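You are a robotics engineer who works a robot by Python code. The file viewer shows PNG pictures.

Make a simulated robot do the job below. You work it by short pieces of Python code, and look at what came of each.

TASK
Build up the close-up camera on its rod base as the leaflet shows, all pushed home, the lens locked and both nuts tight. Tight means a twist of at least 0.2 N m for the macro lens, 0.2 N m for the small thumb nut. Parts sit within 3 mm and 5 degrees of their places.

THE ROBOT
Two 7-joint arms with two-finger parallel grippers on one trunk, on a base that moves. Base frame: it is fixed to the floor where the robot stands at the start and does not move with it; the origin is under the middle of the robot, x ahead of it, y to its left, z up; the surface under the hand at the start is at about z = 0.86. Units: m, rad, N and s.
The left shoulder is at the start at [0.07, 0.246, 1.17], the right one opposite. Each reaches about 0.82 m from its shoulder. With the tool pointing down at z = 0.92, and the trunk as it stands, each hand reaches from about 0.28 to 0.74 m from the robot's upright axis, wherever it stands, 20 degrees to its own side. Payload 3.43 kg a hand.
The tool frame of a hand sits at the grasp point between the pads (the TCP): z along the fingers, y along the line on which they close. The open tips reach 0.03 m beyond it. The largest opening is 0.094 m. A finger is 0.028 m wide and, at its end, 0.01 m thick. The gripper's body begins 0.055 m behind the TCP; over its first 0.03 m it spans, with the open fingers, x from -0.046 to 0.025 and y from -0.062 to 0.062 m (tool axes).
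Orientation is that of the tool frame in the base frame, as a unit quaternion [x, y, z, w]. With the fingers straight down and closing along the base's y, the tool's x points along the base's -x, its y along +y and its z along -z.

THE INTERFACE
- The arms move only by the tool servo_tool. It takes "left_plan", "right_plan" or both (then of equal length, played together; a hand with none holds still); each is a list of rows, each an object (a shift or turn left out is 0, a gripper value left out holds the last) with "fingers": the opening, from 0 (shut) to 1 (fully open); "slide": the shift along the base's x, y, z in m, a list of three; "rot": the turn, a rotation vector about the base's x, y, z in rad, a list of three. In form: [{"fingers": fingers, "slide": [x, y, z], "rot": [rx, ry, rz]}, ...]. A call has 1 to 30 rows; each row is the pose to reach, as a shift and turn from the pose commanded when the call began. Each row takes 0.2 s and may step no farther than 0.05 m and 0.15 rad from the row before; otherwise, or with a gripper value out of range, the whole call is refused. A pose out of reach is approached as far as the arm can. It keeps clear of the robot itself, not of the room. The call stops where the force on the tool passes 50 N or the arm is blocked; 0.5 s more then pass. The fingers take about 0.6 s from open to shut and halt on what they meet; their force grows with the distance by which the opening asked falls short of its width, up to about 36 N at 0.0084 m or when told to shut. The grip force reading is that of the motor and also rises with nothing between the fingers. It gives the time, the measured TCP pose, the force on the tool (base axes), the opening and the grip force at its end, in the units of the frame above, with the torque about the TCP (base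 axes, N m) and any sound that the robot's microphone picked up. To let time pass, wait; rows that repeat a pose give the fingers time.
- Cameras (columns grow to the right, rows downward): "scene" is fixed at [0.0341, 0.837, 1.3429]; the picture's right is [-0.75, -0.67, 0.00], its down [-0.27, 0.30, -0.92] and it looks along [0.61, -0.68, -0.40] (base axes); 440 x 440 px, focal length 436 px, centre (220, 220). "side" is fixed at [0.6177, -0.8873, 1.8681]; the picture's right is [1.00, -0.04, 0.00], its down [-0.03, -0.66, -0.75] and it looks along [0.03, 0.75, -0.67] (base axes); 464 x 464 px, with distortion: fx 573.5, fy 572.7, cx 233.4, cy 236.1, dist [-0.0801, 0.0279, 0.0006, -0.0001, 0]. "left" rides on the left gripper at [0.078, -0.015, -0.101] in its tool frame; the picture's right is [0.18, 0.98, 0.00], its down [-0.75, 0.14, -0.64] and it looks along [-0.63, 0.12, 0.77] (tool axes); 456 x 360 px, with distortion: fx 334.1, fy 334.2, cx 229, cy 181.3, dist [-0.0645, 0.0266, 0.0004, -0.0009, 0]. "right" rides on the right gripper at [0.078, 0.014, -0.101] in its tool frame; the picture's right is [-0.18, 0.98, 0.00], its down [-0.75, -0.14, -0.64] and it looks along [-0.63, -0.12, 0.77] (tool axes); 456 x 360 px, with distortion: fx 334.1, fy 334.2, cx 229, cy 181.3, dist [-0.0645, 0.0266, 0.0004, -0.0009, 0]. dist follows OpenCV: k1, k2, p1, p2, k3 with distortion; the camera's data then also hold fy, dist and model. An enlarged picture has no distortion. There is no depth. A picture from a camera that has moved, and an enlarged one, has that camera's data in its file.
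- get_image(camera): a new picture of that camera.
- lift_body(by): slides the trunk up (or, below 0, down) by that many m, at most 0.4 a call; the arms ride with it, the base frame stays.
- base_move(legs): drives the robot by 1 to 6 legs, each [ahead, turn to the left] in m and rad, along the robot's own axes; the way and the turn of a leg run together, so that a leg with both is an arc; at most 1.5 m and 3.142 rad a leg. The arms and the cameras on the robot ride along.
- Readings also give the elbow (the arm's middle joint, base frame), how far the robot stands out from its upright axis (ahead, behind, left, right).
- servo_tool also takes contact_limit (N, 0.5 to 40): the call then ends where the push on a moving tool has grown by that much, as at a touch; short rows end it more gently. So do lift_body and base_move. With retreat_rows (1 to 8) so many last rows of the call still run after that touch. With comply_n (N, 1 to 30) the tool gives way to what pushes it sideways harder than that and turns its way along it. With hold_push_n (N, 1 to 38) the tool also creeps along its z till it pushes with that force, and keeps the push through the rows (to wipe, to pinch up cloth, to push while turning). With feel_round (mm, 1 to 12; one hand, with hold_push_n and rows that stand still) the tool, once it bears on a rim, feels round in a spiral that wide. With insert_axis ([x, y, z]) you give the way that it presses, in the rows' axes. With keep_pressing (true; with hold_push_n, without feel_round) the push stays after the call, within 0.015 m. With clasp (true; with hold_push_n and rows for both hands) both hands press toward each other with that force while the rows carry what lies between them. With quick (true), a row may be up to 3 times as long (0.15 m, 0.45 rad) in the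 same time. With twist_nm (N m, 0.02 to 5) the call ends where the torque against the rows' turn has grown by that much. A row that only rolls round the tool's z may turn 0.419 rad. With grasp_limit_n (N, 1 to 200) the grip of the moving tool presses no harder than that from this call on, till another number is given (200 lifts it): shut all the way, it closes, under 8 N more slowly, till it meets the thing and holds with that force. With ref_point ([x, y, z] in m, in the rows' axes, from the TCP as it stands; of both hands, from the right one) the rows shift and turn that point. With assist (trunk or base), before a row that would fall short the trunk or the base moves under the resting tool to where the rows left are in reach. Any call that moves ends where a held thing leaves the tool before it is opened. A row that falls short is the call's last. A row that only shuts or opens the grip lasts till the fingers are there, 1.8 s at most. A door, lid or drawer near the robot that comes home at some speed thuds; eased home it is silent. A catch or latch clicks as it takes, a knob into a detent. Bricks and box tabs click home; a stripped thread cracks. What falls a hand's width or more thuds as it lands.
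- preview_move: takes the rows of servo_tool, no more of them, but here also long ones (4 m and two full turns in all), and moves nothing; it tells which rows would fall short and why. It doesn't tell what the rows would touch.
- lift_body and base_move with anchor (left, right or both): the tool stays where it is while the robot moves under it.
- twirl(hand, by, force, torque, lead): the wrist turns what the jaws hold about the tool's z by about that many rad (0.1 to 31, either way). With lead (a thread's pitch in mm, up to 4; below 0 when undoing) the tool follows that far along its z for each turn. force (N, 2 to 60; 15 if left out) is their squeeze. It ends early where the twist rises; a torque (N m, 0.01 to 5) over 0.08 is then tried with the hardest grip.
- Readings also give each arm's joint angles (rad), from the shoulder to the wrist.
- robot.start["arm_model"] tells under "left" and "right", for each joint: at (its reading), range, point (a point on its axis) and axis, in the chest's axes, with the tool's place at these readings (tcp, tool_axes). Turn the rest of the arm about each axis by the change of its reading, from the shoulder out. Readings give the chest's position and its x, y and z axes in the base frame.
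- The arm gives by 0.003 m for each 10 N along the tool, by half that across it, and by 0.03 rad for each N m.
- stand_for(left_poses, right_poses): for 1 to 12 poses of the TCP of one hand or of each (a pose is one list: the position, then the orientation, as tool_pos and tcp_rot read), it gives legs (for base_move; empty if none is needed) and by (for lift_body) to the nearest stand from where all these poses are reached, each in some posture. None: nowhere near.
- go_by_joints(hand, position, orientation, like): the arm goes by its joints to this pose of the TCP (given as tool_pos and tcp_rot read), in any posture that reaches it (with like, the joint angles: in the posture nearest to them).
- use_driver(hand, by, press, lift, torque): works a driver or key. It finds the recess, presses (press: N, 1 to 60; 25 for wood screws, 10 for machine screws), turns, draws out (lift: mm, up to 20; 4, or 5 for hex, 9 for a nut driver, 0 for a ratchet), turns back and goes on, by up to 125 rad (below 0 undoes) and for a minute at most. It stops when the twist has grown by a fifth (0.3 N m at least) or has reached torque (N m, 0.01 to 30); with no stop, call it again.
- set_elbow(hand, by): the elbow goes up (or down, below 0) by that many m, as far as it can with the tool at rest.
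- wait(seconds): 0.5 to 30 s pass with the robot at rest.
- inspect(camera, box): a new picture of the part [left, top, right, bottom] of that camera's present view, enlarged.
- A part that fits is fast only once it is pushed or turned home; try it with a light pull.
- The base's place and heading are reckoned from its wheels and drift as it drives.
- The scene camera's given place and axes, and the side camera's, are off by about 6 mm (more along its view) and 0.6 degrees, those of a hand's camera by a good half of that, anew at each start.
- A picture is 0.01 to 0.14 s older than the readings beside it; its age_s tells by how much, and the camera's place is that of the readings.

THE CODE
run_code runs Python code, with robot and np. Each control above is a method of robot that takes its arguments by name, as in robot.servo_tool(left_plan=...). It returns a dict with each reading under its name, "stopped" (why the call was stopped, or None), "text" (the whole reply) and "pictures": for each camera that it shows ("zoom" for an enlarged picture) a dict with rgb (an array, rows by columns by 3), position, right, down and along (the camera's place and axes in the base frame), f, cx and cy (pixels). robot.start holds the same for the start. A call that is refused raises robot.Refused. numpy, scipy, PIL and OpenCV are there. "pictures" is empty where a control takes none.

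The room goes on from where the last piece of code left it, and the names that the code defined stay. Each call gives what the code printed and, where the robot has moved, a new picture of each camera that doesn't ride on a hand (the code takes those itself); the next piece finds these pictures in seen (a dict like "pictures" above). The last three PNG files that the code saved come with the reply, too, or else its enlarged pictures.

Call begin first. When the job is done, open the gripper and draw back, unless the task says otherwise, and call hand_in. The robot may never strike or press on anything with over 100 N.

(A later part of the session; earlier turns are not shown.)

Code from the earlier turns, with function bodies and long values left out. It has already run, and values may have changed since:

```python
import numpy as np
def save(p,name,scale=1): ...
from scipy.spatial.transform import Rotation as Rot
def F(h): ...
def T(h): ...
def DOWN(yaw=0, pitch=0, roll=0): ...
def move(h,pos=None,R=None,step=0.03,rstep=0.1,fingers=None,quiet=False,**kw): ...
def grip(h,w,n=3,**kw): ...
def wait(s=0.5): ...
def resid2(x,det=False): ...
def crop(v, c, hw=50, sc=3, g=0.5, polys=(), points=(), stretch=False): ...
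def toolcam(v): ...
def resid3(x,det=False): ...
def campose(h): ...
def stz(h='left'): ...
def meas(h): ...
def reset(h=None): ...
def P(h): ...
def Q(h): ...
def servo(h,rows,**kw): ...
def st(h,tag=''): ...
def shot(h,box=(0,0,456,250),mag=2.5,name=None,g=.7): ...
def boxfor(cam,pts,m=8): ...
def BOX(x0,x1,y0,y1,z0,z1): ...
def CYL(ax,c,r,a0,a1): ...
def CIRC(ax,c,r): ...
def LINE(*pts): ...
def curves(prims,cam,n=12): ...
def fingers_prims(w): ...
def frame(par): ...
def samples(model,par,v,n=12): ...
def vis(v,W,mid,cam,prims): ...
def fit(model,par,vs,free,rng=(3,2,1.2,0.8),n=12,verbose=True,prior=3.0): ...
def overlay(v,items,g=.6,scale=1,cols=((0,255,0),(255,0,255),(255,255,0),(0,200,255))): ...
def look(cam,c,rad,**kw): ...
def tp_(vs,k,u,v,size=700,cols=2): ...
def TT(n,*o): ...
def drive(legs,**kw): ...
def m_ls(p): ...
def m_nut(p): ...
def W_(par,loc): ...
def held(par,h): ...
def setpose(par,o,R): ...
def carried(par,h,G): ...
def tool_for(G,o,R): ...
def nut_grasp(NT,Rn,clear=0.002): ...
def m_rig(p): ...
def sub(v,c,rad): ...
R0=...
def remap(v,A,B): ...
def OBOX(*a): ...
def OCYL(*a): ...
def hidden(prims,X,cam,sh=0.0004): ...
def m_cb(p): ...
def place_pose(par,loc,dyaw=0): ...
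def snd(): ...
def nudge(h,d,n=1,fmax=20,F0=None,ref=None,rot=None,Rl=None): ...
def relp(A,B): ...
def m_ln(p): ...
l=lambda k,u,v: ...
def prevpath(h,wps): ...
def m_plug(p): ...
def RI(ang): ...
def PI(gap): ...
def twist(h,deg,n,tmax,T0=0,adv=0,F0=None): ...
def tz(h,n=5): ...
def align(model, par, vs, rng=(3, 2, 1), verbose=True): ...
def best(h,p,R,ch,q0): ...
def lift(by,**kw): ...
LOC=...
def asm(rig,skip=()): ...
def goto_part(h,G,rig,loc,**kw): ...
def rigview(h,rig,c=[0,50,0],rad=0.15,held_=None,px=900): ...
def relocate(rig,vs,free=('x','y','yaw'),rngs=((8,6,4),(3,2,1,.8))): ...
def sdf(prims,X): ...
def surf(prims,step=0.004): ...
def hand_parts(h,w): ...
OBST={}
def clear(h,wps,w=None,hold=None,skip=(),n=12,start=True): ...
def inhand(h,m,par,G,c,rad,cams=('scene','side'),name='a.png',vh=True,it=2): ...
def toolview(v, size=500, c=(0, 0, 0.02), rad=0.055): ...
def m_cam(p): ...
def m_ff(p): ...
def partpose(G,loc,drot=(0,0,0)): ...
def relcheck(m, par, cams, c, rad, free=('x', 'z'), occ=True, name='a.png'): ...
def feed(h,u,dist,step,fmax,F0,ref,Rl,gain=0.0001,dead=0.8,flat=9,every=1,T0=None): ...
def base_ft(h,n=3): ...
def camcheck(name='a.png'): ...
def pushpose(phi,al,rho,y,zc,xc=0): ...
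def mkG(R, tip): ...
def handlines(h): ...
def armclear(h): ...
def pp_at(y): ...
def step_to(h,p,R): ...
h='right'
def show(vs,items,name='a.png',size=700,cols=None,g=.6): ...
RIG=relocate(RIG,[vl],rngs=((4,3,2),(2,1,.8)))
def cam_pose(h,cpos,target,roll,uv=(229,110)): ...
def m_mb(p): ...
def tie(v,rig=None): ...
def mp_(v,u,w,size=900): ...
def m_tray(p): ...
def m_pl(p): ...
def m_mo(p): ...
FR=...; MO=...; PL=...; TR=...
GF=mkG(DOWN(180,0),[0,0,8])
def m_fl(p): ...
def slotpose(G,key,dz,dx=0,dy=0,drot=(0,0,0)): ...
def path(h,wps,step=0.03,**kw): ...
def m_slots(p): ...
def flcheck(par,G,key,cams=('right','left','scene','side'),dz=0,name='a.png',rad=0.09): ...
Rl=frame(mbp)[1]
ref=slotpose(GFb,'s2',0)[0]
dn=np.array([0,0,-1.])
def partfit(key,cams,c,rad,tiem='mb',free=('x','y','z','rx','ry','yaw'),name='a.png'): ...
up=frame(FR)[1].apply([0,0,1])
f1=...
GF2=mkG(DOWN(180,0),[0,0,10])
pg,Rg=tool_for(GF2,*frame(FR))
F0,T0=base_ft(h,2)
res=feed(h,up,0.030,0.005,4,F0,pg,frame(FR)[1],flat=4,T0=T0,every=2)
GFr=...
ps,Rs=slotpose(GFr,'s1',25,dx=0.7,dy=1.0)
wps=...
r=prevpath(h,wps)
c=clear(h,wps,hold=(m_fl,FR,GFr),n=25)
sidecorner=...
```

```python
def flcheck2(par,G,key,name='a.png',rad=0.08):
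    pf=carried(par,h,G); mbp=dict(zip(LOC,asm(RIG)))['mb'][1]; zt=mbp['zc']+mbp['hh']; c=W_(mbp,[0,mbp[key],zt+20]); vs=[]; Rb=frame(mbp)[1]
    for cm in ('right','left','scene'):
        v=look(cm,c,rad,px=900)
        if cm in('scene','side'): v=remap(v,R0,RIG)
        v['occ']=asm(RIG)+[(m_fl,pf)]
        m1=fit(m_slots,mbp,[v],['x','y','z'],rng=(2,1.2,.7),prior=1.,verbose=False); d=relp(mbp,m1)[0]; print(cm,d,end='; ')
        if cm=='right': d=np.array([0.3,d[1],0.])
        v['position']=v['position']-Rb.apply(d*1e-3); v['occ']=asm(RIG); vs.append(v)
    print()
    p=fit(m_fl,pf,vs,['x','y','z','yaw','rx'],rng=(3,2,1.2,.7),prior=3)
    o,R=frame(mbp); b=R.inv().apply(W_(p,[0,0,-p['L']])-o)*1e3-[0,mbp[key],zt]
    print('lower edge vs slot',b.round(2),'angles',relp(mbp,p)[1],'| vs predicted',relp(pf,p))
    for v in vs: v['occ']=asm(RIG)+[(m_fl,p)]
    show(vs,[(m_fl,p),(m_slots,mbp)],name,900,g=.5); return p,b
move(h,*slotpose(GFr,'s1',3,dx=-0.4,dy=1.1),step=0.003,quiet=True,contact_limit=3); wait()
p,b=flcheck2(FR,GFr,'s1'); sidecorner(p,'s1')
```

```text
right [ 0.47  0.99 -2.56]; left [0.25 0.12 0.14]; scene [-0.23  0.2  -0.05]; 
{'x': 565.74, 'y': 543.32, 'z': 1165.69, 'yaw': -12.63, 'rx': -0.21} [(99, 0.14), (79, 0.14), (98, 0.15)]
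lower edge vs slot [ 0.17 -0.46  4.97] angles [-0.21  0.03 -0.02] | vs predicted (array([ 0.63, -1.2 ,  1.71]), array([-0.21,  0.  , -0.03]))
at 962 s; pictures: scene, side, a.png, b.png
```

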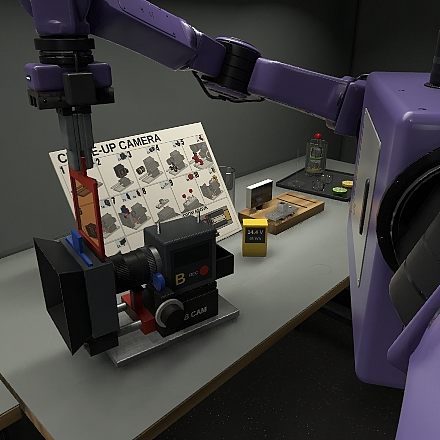

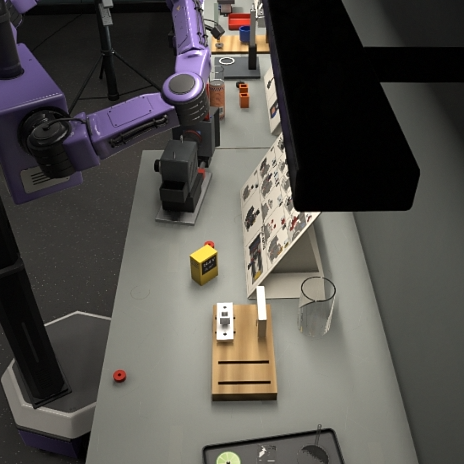

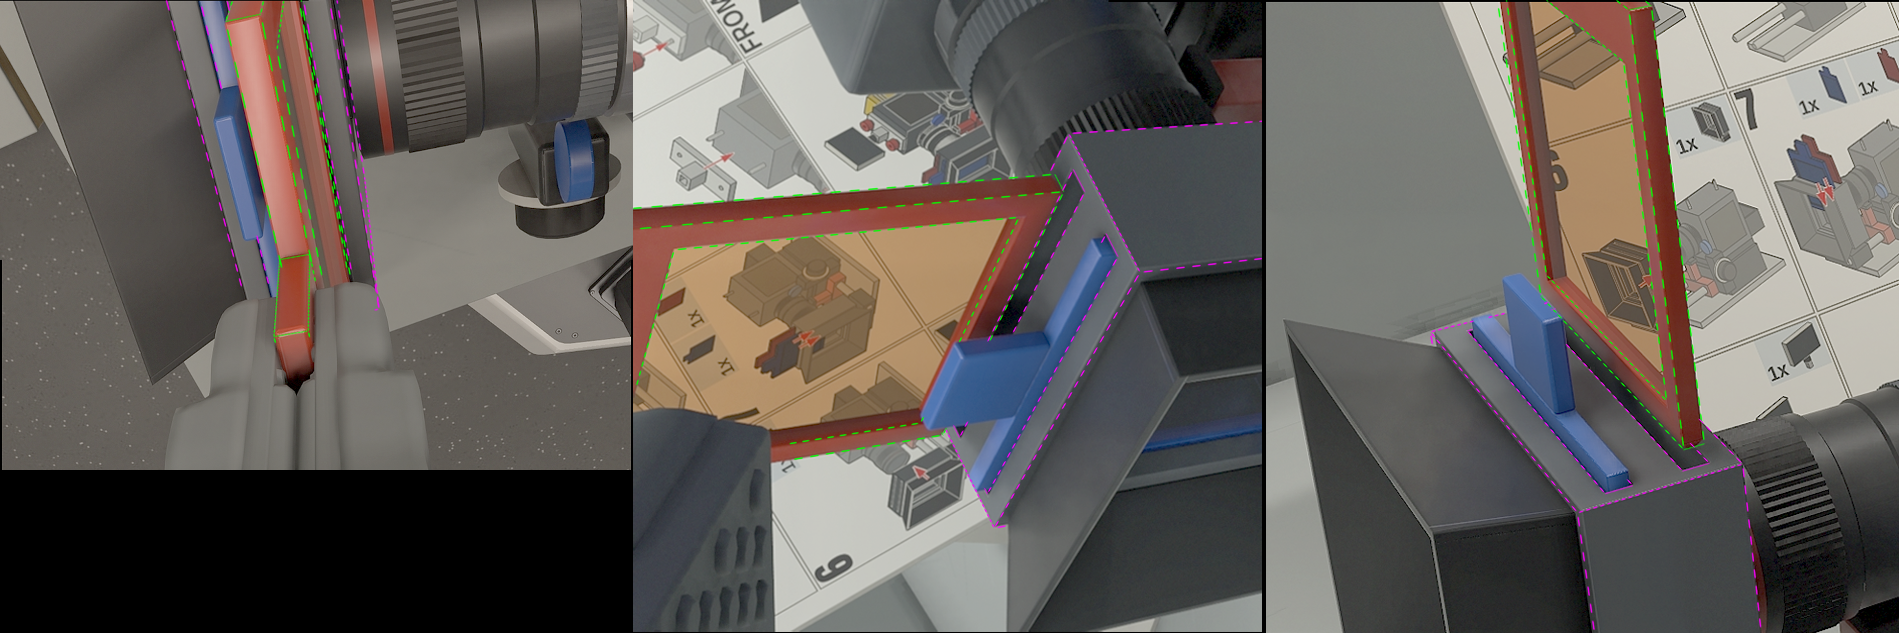

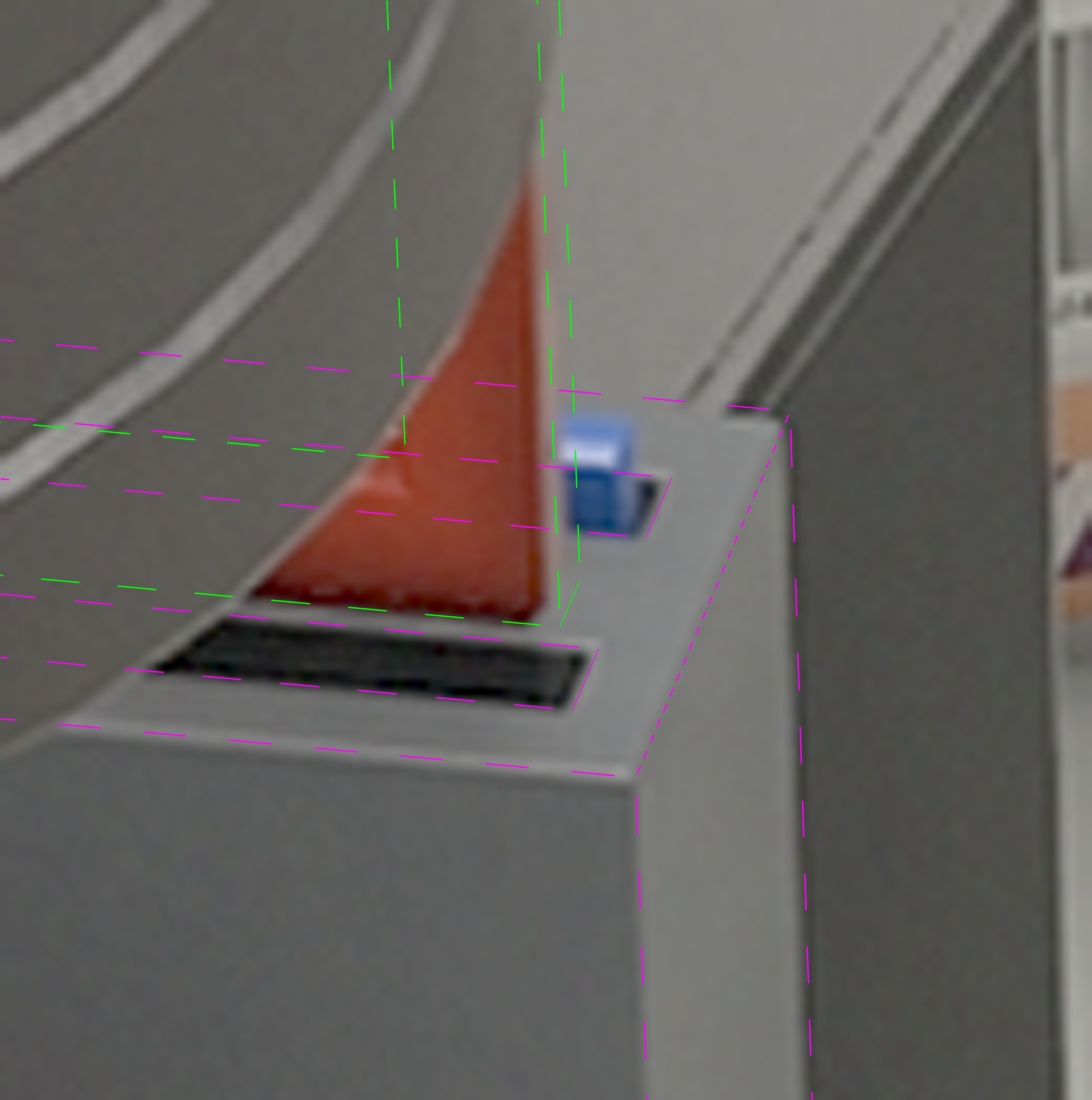

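```python
step_to(h,P(h)+Rl.apply([0.0001,0.0004,0]),Q(h))
ref=slotpose(GFr,'s1',0)[0]; F0,T0=base_ft(h)
r=feed(h,dn,0.010,0.001,2.5,F0,ref,Rl,T0=T0,flat=3,every=2)
if r=='done': r=feed(h,dn,0.0825,0.00275,2.5,F0,ref,Rl,T0=T0,flat=3,every=5,dead=0.6)
v=look('scene',W_(RIG,[0,110,160]),0.06,px=900); save((255*(v['rgb']/255.)**.6).astype('uint8'),'a.png',1.5)
shot('right',(130,0,330,200),4.5,'b.png')
```

```text
cmd [-0.3  1.6  2.3] meas [-0.3  1.4  3.2] F [0.2 0.1 0.2] T [-0.02 -0.02  0.01] 
cmd [-0.3  1.6  0.3] meas [ 1.3  1.6 -0.5] F [-0.  -0.1  0.4] T [-0.01 -0.03 -0.  ] 
cmd [-0.3  1.6 -1.7] meas [ 0.   1.9 -1.5] F [-0.4  0.1 -0. ] T [-0.01 -0.02 -0.  ] 
cmd [-0.3  1.6 -3.7] meas [ 1.   0.8 -4. ] F [0.2 0.2 0.3] T [-0.01  0.01 -0.01] 
cmd [-0.3  1.6 -5.7] meas [ 0.7  0.8 -5.3] F [ 0.3  0.  -0.3] T [-0.01 -0.02 -0.04] 
cmd [-0.3  1.6 -6.7] meas [ 0.8  1.2 -5.8] F [-0.2  0.1  0.3] T [-0.02 -0.03 -0.01] 
cmd [-0.3  1.6 -9.5] meas [ -0.1   2.1 -10.7] F [-0.1 -0.1 -0.2] T [ 0.01  0.   -0.02] 
cmd [ -0.3   1.6 -23.2] meas [ -0.    2.3 -23.3] F [ 0.4  0.4 -0.1] T [ 0.   -0.03 -0.  ] 
cmd [ -0.3   1.5 -37. ] meas [  0.8   1.6 -36.8] F [ 0.6 -0.4  0.1] T [-0.06 -0.   -0.03] 
cmd [ -0.3   1.5 -50.7] meas [ -0.    1.2 -51.5] F [ 0.3  0.4 -0.1] T [ 0.01 -0.01  0.04] 
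cmd [ -0.3   1.5 -64.5] meas [  0.7   1.6 -65.2] F [0.2 0.1 0. ] T [ 0.   -0.02 -0.03] 
cmd [ -0.3   1.5 -78.2] meas [ -0.8   2.  -79. ] F [-0.2 -0.1  0.2] T [-0.01 -0.02 -0.  ] 
cmd [ -0.3   1.5 -89.2] meas [  0.4   1.8 -91.5] F [ 0.4  0.2 -0.1] T [-0.01 -0.01 -0.04]
at 992 s; pictures: scene, side, a.png, b.png
```

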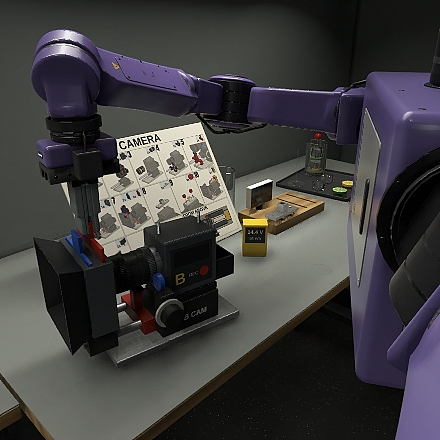

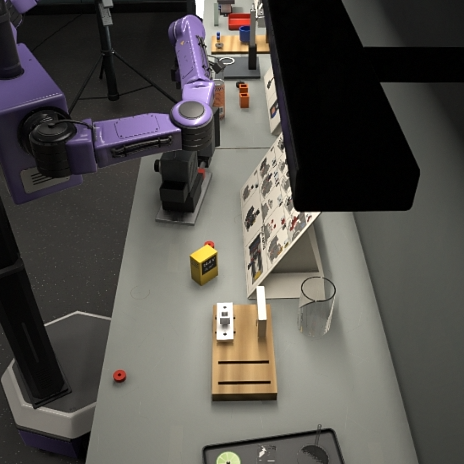

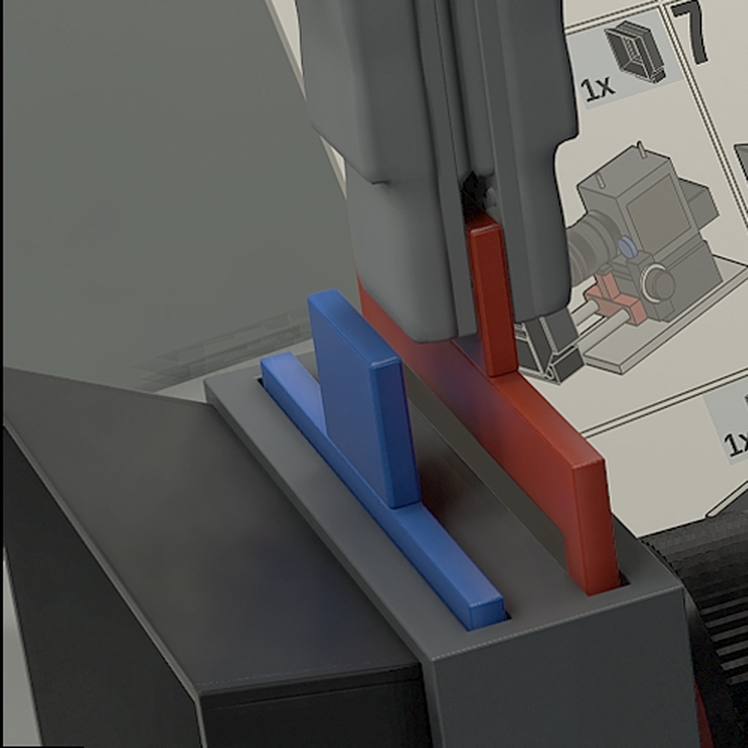

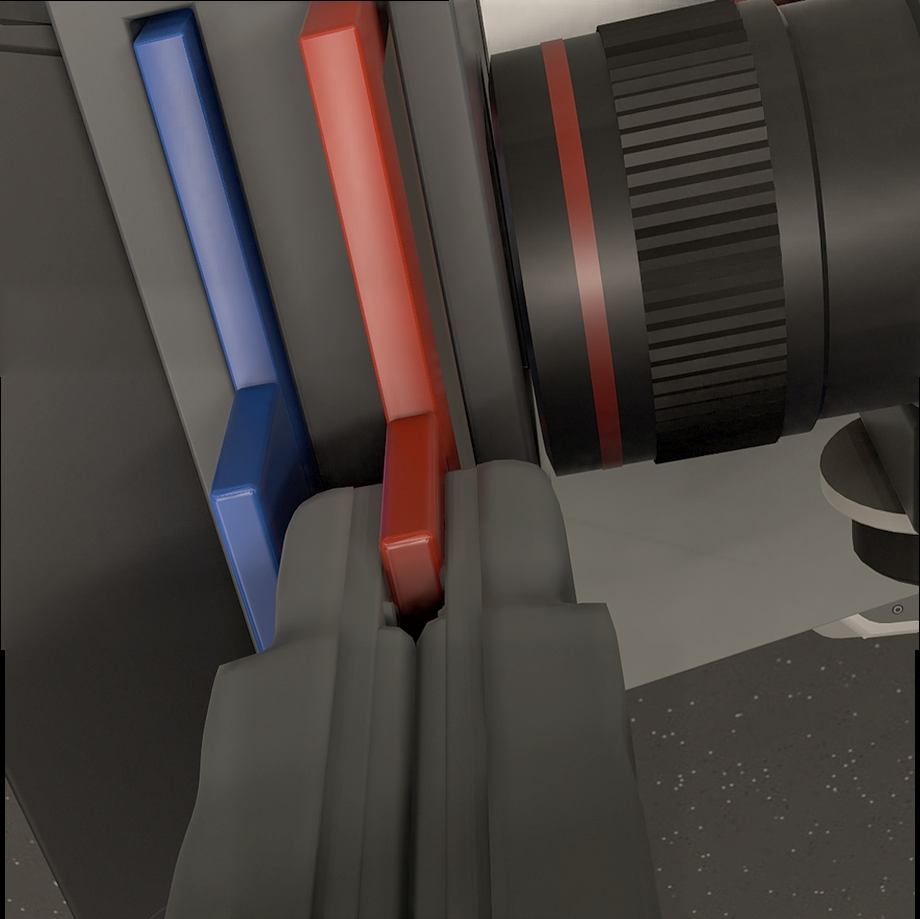

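```python
r=feed(h,dn,0.024,0.001,7,F0,ref,Rl,T0=T0,flat=3,every=1)
v=look('scene',W_(RIG,[0,110,160]),0.06,px=900); save((255*(v['rgb']/255.)**.6).astype('uint8'),'a.png',1.5)
```

```text
cmd [ -0.3   1.5 -90.2] meas [ -0.3   1.9 -92.3] F [ 0.1 -0.4  0.3] T [-0.04 -0.04 -0.  ] 
cmd [ -0.3   1.5 -91.2] meas [ -0.3   1.9 -92.6] F [ 0.5 -0.2  0.3] T [-0.04 -0.01  0.01] 
cmd [ -0.3   1.5 -92.2] meas [  0.    1.5 -93.5] F [ 0.1 -1.   0.7] T [-0.06 -0.   -0.01] 
cmd [ -0.3   1.5 -93.2] meas [ -0.7   1.5 -95. ] F [0.3 0.1 0.1] T [-0.02 -0.03 -0.01] 
cmd [ -0.3   1.5 -94.2] meas [  0.6   1.2 -95. ] F [-0.1 -0.1 -0.1] T [-0.02 -0.03 -0.01] 
cmd [ -0.3   1.5 -95.2] meas [  1.1   2.3 -96.5] F [-0.3  0.3  0.4] T [ 0.   -0.03 -0.  ] 
cmd [ -0.3   1.5 -96.2] meas [  0.6   2.6 -98.4] F [ 0.3 -0.6  0.1] T [-0.   -0.05 -0.03] 
cmd [ -0.3   1.5 -97.2] meas [  0.7   2.6 -98.7] F [ 0.2 -0.7  0.9] T [-0.06  0.01 -0.  ] 
cmd [ -0.3   1.5 -98.2] meas [  0.4   1.5 -99.9] F [ 0.2 -0.5 -0. ] T [-0.03 -0.05 -0.  ] 
cmd [ -0.3   1.5 -99.2] meas [  -0.7    2.2 -100.5] F [-0.3 -0.6  0. ] T [-0.01 -0.02  0.04] 
cmd [  -0.3    1.5 -100.2] meas [  -0.7    2.2 -100.8] F [-0.1 -0.5 -0.2] T [-0.06 -0.01 -0.03] 
cmd [  -0.3    1.5 -101.2] meas [   0.2    1.6 -103.3] F [ 0.1 -0.7  0.1] T [-0.01 -0.03  0.02] 
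cmd [  -0.3    1.5 -102.2] meas [   0.8    1.3 -104.2] F [-0.8 -1.  -0.2] T [-0.01 -0.05 -0.06] 
cmd [  -0.3    1.4 -103.2] meas [   0.1    2.2 -104.2] F [-0.1  0.1  0.1] T [ 0.01  0.   -0.  ] 
cmd [  -0.3    1.4 -104.2] meas [  -0.2    1.9 -106.7] F [ 0.4 -0.4 -0.9] T [-0.03 -0.03 -0.  ] 
cmd [  -0.3    1.4 -105.2] meas [  -0.2    1.9 -106.7] F [ 0.6 -0.6  0.6] T [-0.06 -0.03  0.01] 
cmd [  -0.3    1.4 -106.2] meas [  -0.9    1.8 -107.7] F [-0.1  0.1 -0.2] T [-0.02 -0.03 -0.03] 
cmd [  -0.3    1.4 -107.2] meas [  -0.4    1.6 -108. ] F [-0.2  0.3  1.7] T [-0.05 -0.    0.03] 
cmd [  -0.3    1.4 -108.2] meas [  -0.4    1.7 -108. ] F [ 0.  -0.2  3.7] T [ 0.01 -0.05 -0.02] 
cmd [  -0.3    1.4 -109.2] meas [  -0.4    1.6 -108. ] F [ 0.4 -0.4  5.4] T [-0.05 -0.06 -0.  ] 
cmd [  -0.3    1.4 -110.2] meas [  -0.5    1.2 -108.8] F [ 0.7 -0.1  7.4] T [-0.02 -0.09  0.01]
at 1007 s; pictures: scene, side, a.png
```

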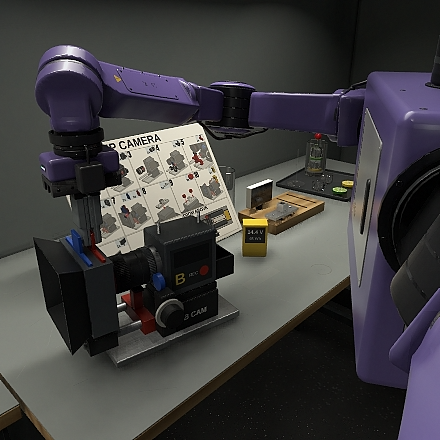

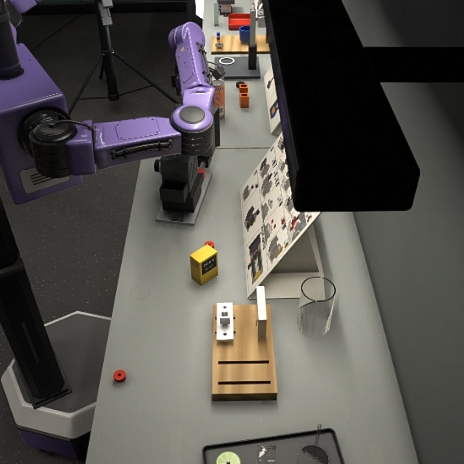

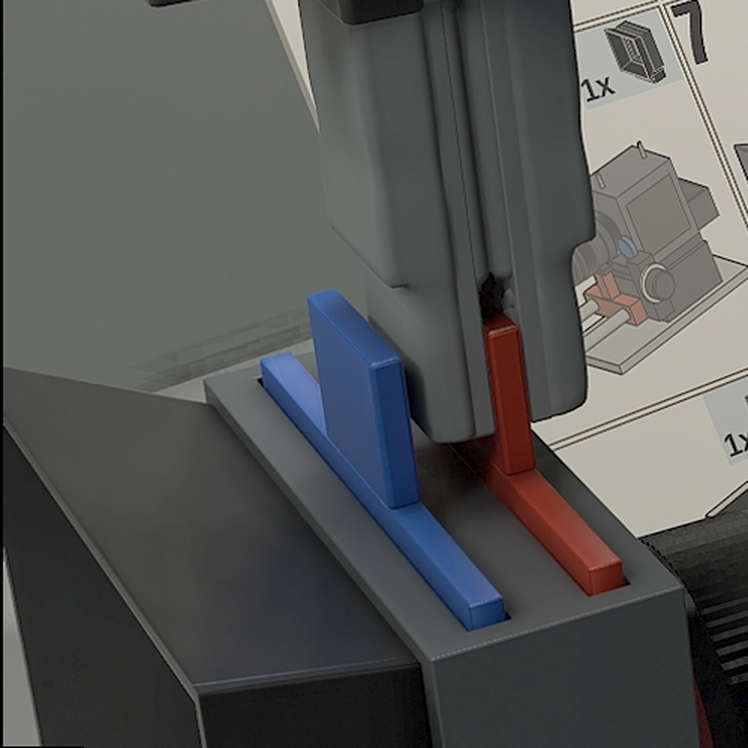

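```python
nudge(h,[0,0,0.0025],1,F0=F0,ref=ref,Rl=Rl)
grip(h,0.0088,4); nudge(h,Rl.apply([0,-0.0006,0]),1,F0=F0,ref=ref,Rl=Rl)
feed(h,-dn,0.021,0.003,1.5,F0,ref,Rl,T0=T0,flat=2.5,every=2)
move(h,P(h)+[0,0,0.03],step=0.01,quiet=True); wait()
LOC['fr']=(m_fl,dict(FR,rx=0,ry=0),np.array([0.4,99.9,144.15]),Rot.from_euler('z',-0.3,degrees=True))
p=partfit('fr',('right','left','scene'),[0,110,125],0.09)
```

```text
cmd [  -0.3    1.4 -107.7] meas [  -0.4    1.4 -108.8] F [ 0.7 -0.5  4.2] T [-0.05 -0.05  0.  ] op 0.0041 []
grip right p [0.5655 0.5446 1.093 ] z [ 0.     0.001 -1.   ] y [-0.217 -0.976 -0.001] F [0.   0.13 0.83] T [-0.03  0.01 -0.03] op 0.0088 g 0.1 elb [0.58 0.22 1.21] stop None
cmd [  -0.3    0.8 -107.7] meas [  -0.6    1.3 -109.3] F [-0.2  0.1  1.1] T [-0.01 -0.    0.  ] op 0.0088 []
cmd [  -0.3    0.8 -104.7] meas [   0.4   -0.2 -106.6] F [0.3 0.2 1. ] T [-0.03 -0.06  0.02] 
cmd [ -0.3   0.8 -98.7] meas [   0.8    0.6 -100.1] F [ 0.2 -0.2  1. ] T [ 0.02 -0.05  0.03] 
cmd [ -0.3   0.8 -92.7] meas [ -0.8  -0.1 -94. ] F [0.2 0.1 1. ] T [ 0.01 -0.04  0.03] 
cmd [ -0.3   0.8 -86.7] meas [ -0.6   1.1 -88.4] F [0.2 0.2 0.7] T [-0.01 -0.06 -0.04] 
right [ 0.06 -0.7   6.89]; left [-0.36  0.86  0.6 ]; scene [ 1.71 -0.26 -0.93]; 
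{'x': 566.05, 'y': 543.69, 'z': 1053.75, 'rx': -0.26, 'ry': 0.33, 'yaw': -13.02} [(53, 0.2), (130, 0.07), (148, 0.06)]
fr in rig (array([  0.78, 100.35, 144.09]), array([-0.26,  0.33, -0.8 ]))
at 1017 s; pictures: scene, side, a.png
```

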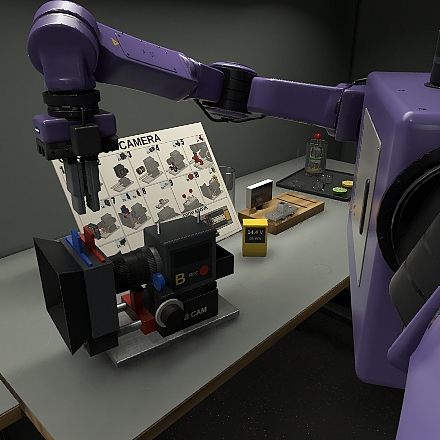

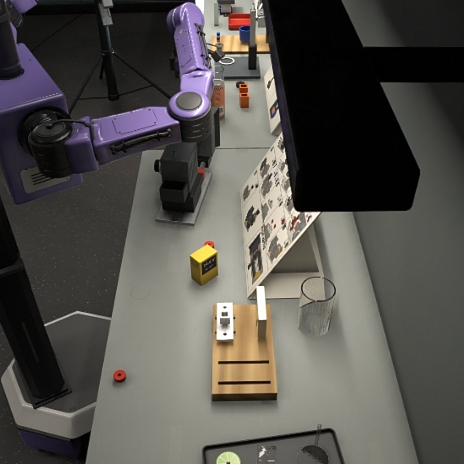

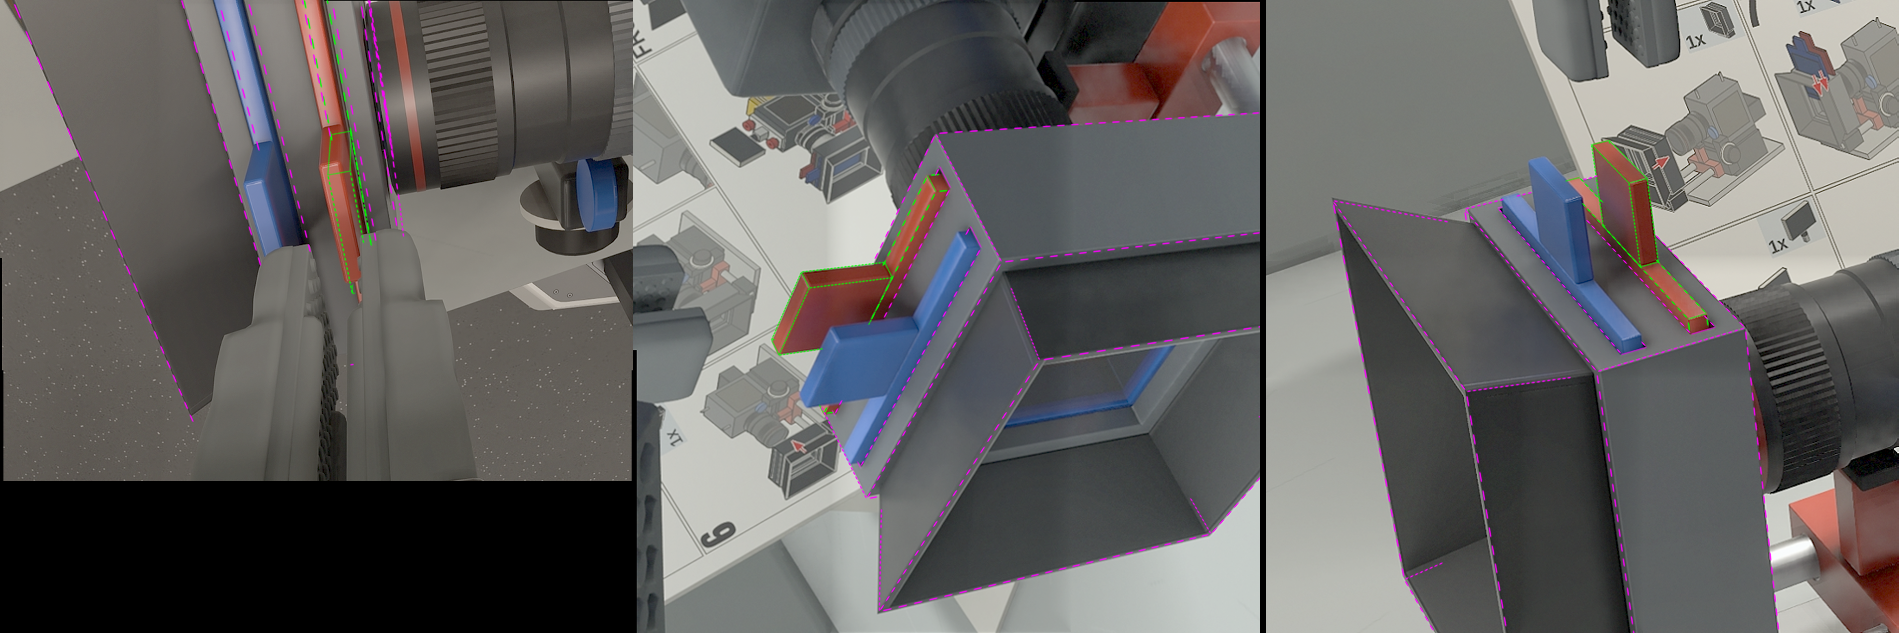

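```python
Rv=DOWN(RIG['yaw']-180,0)
wps=[(W_(RIG,[0,90,250]),Rv),(W_(RIG,[10,-38,215]),Rv)]
c=clear(h,wps,w=0.06); r=prevpath(h,wps)
path(h,wps,0.03,fingers=0.4)
A=dict(zip(LOC,asm(RIG))); cb=A['cb'][1]
v=look(h,W_(cb,[0,-50,115]),0.09,px=1100); v['occ']=[]
c1=fit(m_cb,cb,[v],['x','y','yaw'],rng=(3,2,1),prior=2); print(relp(RIG,c1))
vl=look('left',W_(cb,[0,-50,115]),0.09,px=900); vs_=remap(look('scene',W_(cb,[0,-50,115]),0.09,px=900),R0,RIG); vd=remap(look('side',W_(cb,[0,-50,115]),0.09,px=900),R0,RIG)
show([v,vl,vs_,vd],[(m_cb,c1)],'a.png',900,g=.5); vstud=v
```

```text
clear: [('fing/cb', 33.1), ('fing/fb', 35.2), ('fing/fr', 39.8), ('fing/mb', 61.7), ('fing/ln', 71.3), ('fing/ff', 101.7)]
right every row is in reach
{'x': 544.22, 'y': 446.89, 'yaw': -12.33} [(244, 0.1)]
(array([-0.07,  1.12, 19.9 ]), array([ 0.  ,  0.  , -0.11]))
at 1020 s; pictures: scene, side, a.png
```

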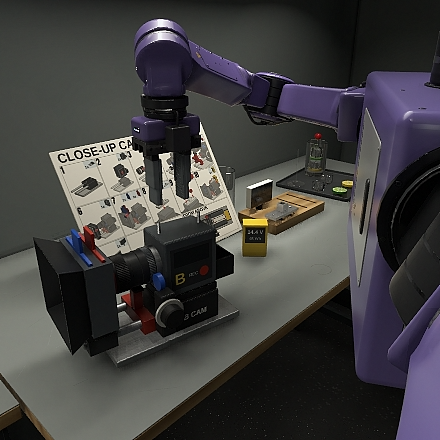

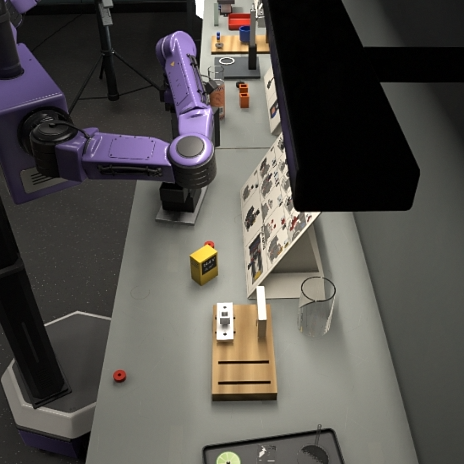

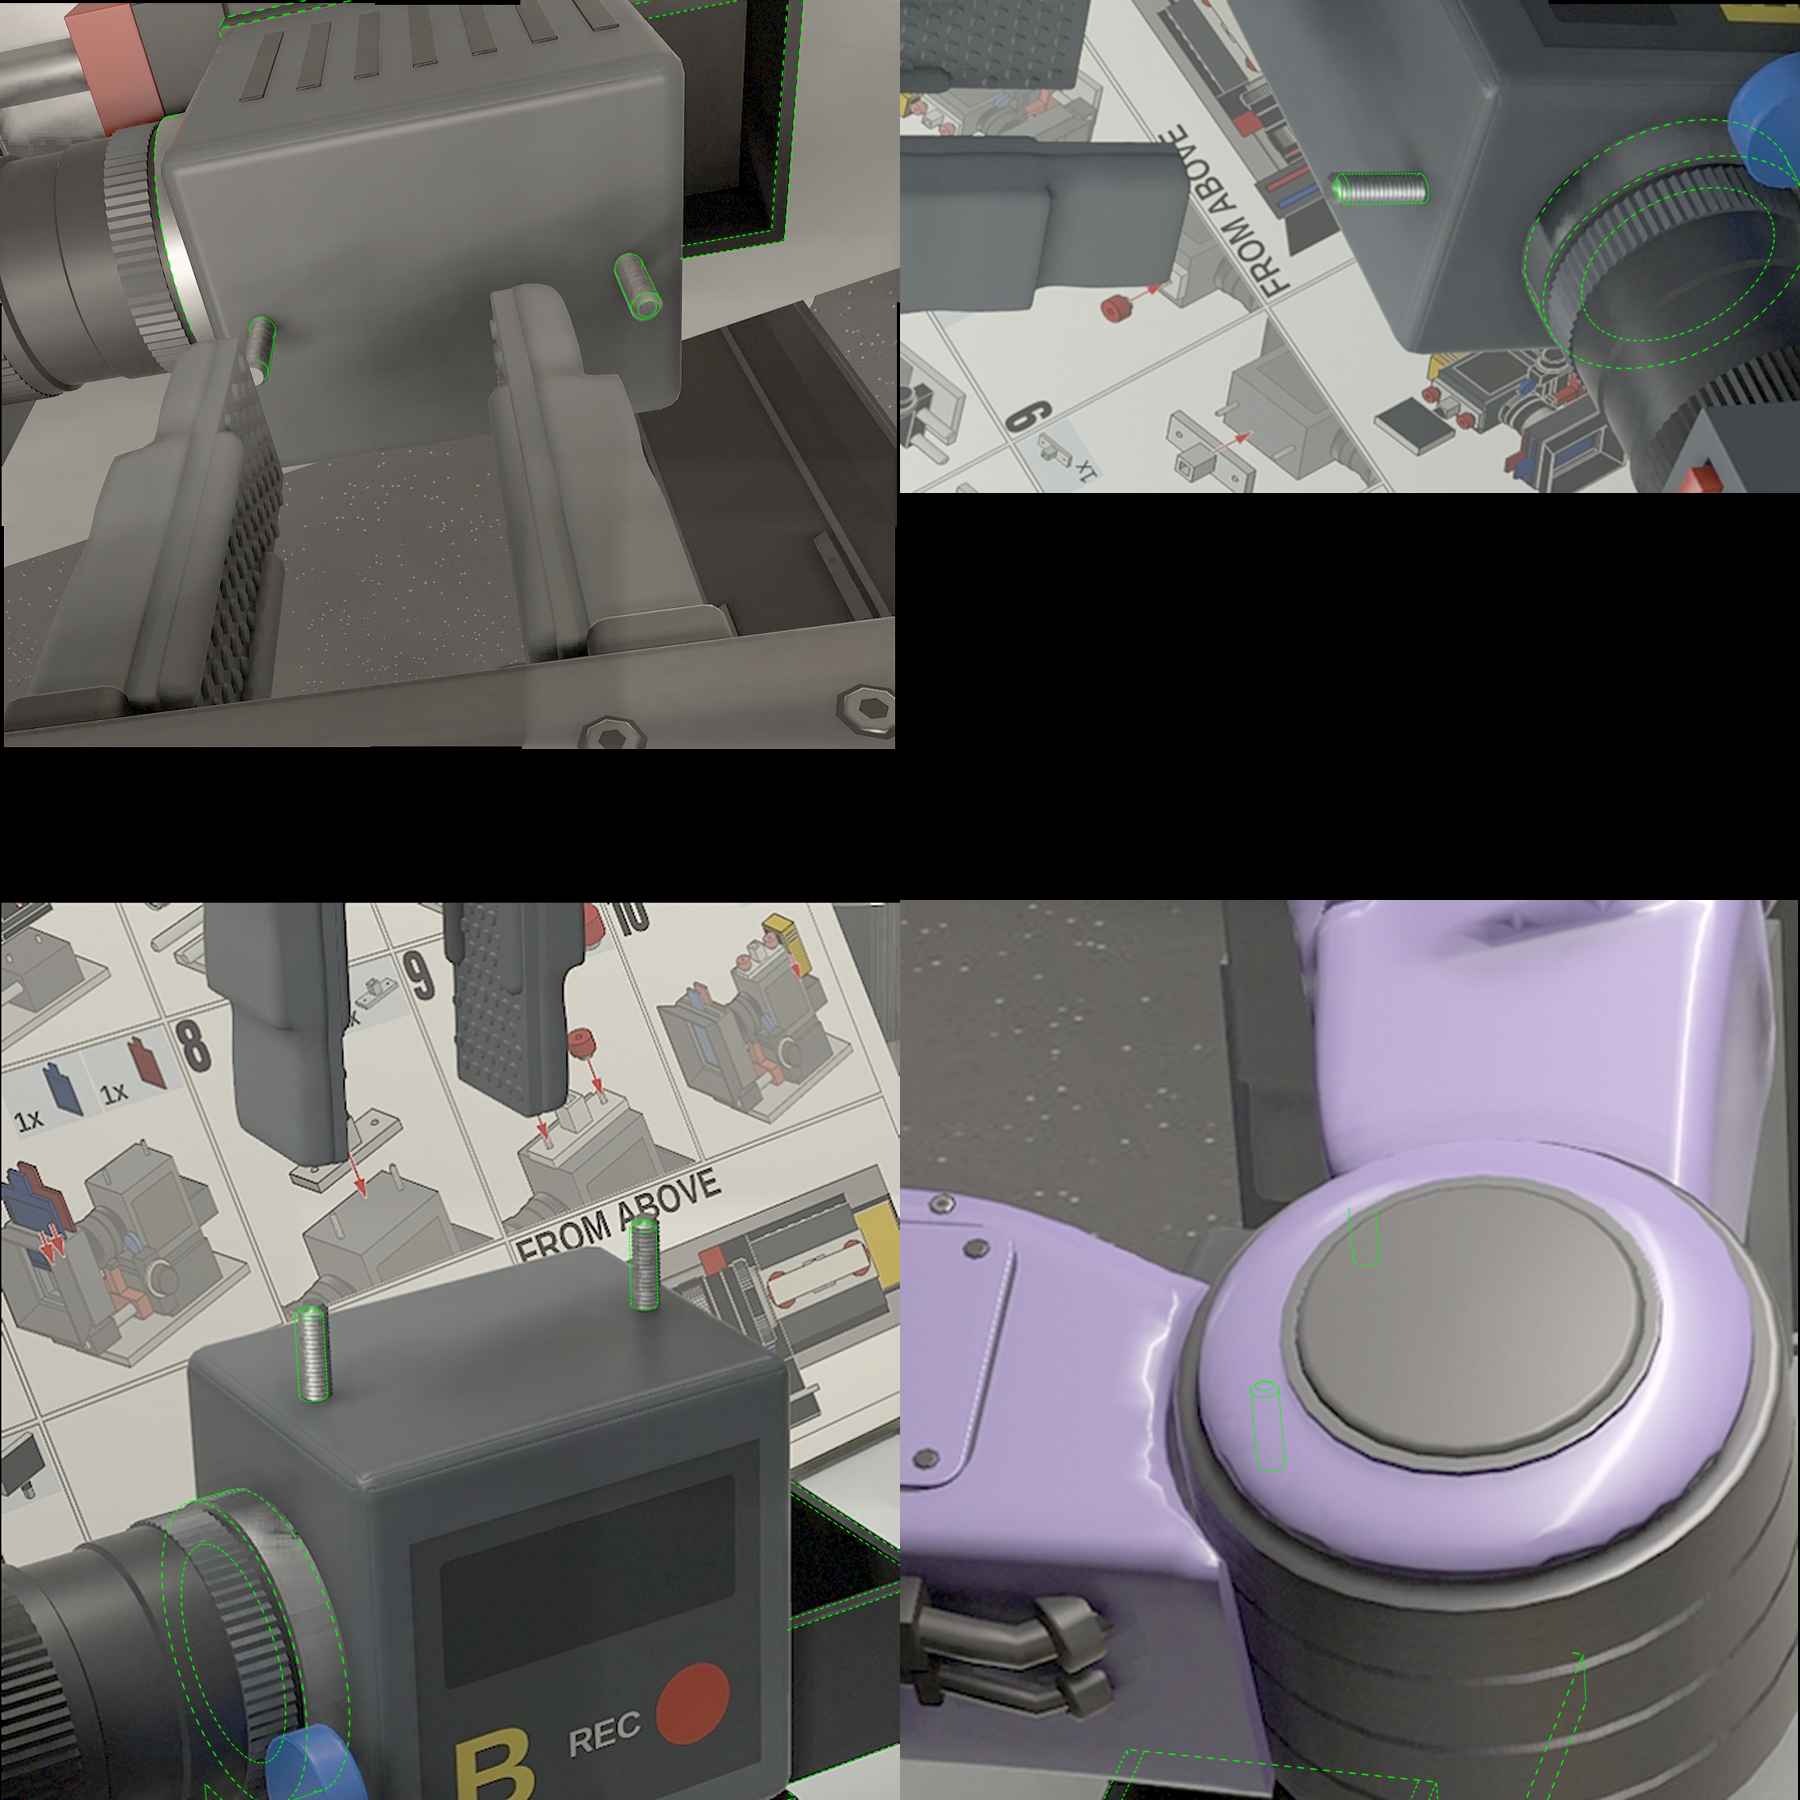

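```python
CBr=dict(c1)
GP=mkG(DOWN(180,0),[0,0,11.5])
pg,Rg=tool_for(GP,*frame(PL))
wps=[(np.array([0.58,0.33,1.14]),Rv),(np.array([0.64,0.05,1.10]),Rg),(pg+[0,0,0.08],Rg),(pg+[0,0,0.03],Rg)]
c=clear(h,wps+[(pg,Rg)],w=0.036); r=prevpath(h,wps+[(pg,Rg)])
if 'every row' in r['text']:
    path(h,wps[:3],0.04,fingers=0.38); path(h,wps[3:],0.012); st(h)
    v=look(h,W_(PL,[0,0,15]),0.07,px=1000); v['occ']=[(m_mo,MO)]
    f1=fit(m_pl,PL,[v],['x','y','yaw'],rng=(2,1,.7),prior=1.); print(relp(PL,f1)); show([v],[(m_pl,f1)],'a.png',1000)
```

```text
clear: [('fing/pl', 3.4), ('fing/tr', 17.6), ('fing/cb', 32.8), ('fing/table', 45.6), ('palm/mo', 53.8), ('fing/mo', 54.0)]
right every row is in reach
 right p [ 0.6435 -0.0671  0.9657] z [ 0.002  0.    -1.   ] y [-0.018 -1.    -0.   ] F [ 0.04 -0.13  0.09] T [-0.01 -0.01 -0.01] op 0.0358 g 0.0 elb [ 0.32 -0.15  1.21] stop None
{'x': 643.58, 'y': -67.19, 'yaw': -1.07} [(287, 0.1)]
(array([0.37, 0.17, 0.  ]), array([ 0.  ,  0.  , -0.05]))
at 1028 s; pictures: scene, side, a.png
```

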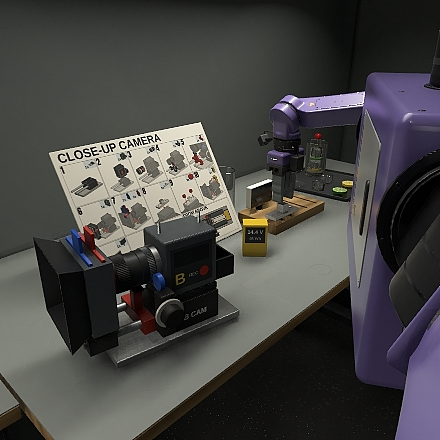

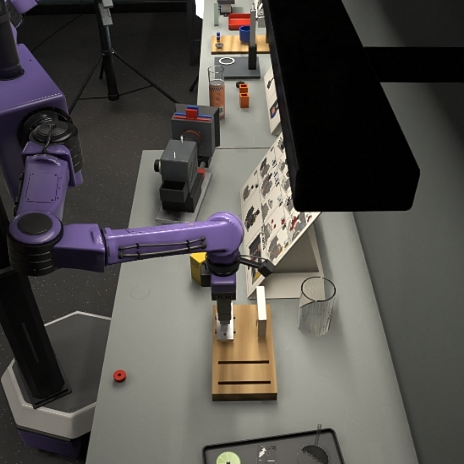

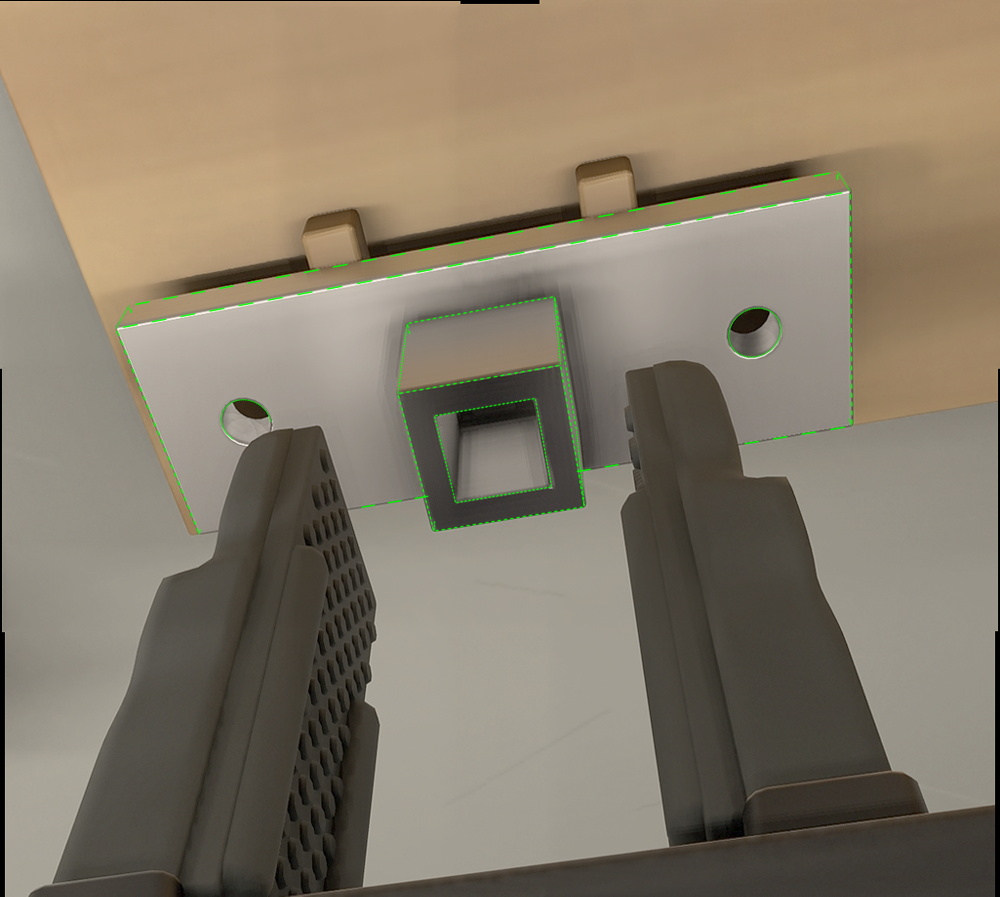

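```python
PL.update(x=f1['x'],y=f1['y'],yaw=f1['yaw']); pg,Rg=tool_for(GP,*frame(PL))
move(h,pg,Rg,step=0.005,quiet=True,contact_limit=4); F0,T0=base_ft(h,2)
grip(h,0.026,3); grip(h,0.0,5); wait(); print(F(h)-F0,T(h)-T0)
del OBST['pl']
move(h,P(h)+[0,0,0.02],step=0.005,quiet=True,contact_limit=5); move(h,P(h)+[0,0,0.06],step=0.02,quiet=True); wait(); st(h)
pf=carried(PL,h,GP); v=look(h,W_(pf,[0,0,10]),0.07,px=1000)
p=fit(m_pl,pf,[v],['x','y','z','yaw','rx','ry'],rng=(2,1,.7),prior=1.); print(relp(pf,p))
v2=remap(look('side',W_(pf,[0,0,10]),0.07,px=900),R0,RIG); v3=remap(look('scene',W_(pf,[0,0,10]),0.07,px=900),R0,RIG)
show([v]+align(m_pl,p,[v2,v3],rng=(4,3,2,1)),[(m_pl,p)],'a.png',900)
```

```text
grip right p [ 0.6435 -0.067   0.9358] z [ 0.001  0.001 -1.   ] y [-0.018 -1.    -0.001] F [ 0.07  0.19 -0.19] T [ 0.03  0.05 -0.04] op 0.0258 g 0.1 elb [ 0.33 -0.14  1.21] stop None
grip right p [ 0.6435 -0.067   0.9358] z [ 0.001  0.001 -1.   ] y [-0.018 -1.    -0.001] F [-0.13 -0.12  0.12] T [ 0.02 -0.01 -0.01] op 0.0215 g 35.8 elb [ 0.33 -0.14  1.21] stop None
[ 0.   -0.21  0.6 ] [-0.015 -0.01   0.   ]
 right p [ 0.6436 -0.0668  1.0161] z [ 0.003  0.001 -1.   ] y [-0.017 -1.    -0.001] F [-0.35  0.07 -1.  ] T [-0.02  0.    0.02] op 0.0215 g 35.9 elb [ 0.31 -0.15  1.22] stop None
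{'x': 643.59, 'y': -66.69, 'z': 974.86, 'yaw': -0.86, 'rx': -0.36, 'ry': -0.3} [(215, 0.04)]
(array([-0.12,  0.08,  0.21]), array([-0.42, -0.12,  0.12]))
view off [-1.75  0.31  0.19]; view off [-0.3  -2.8  -0.93];
at 1038 s; pictures: scene, side, a.png
```

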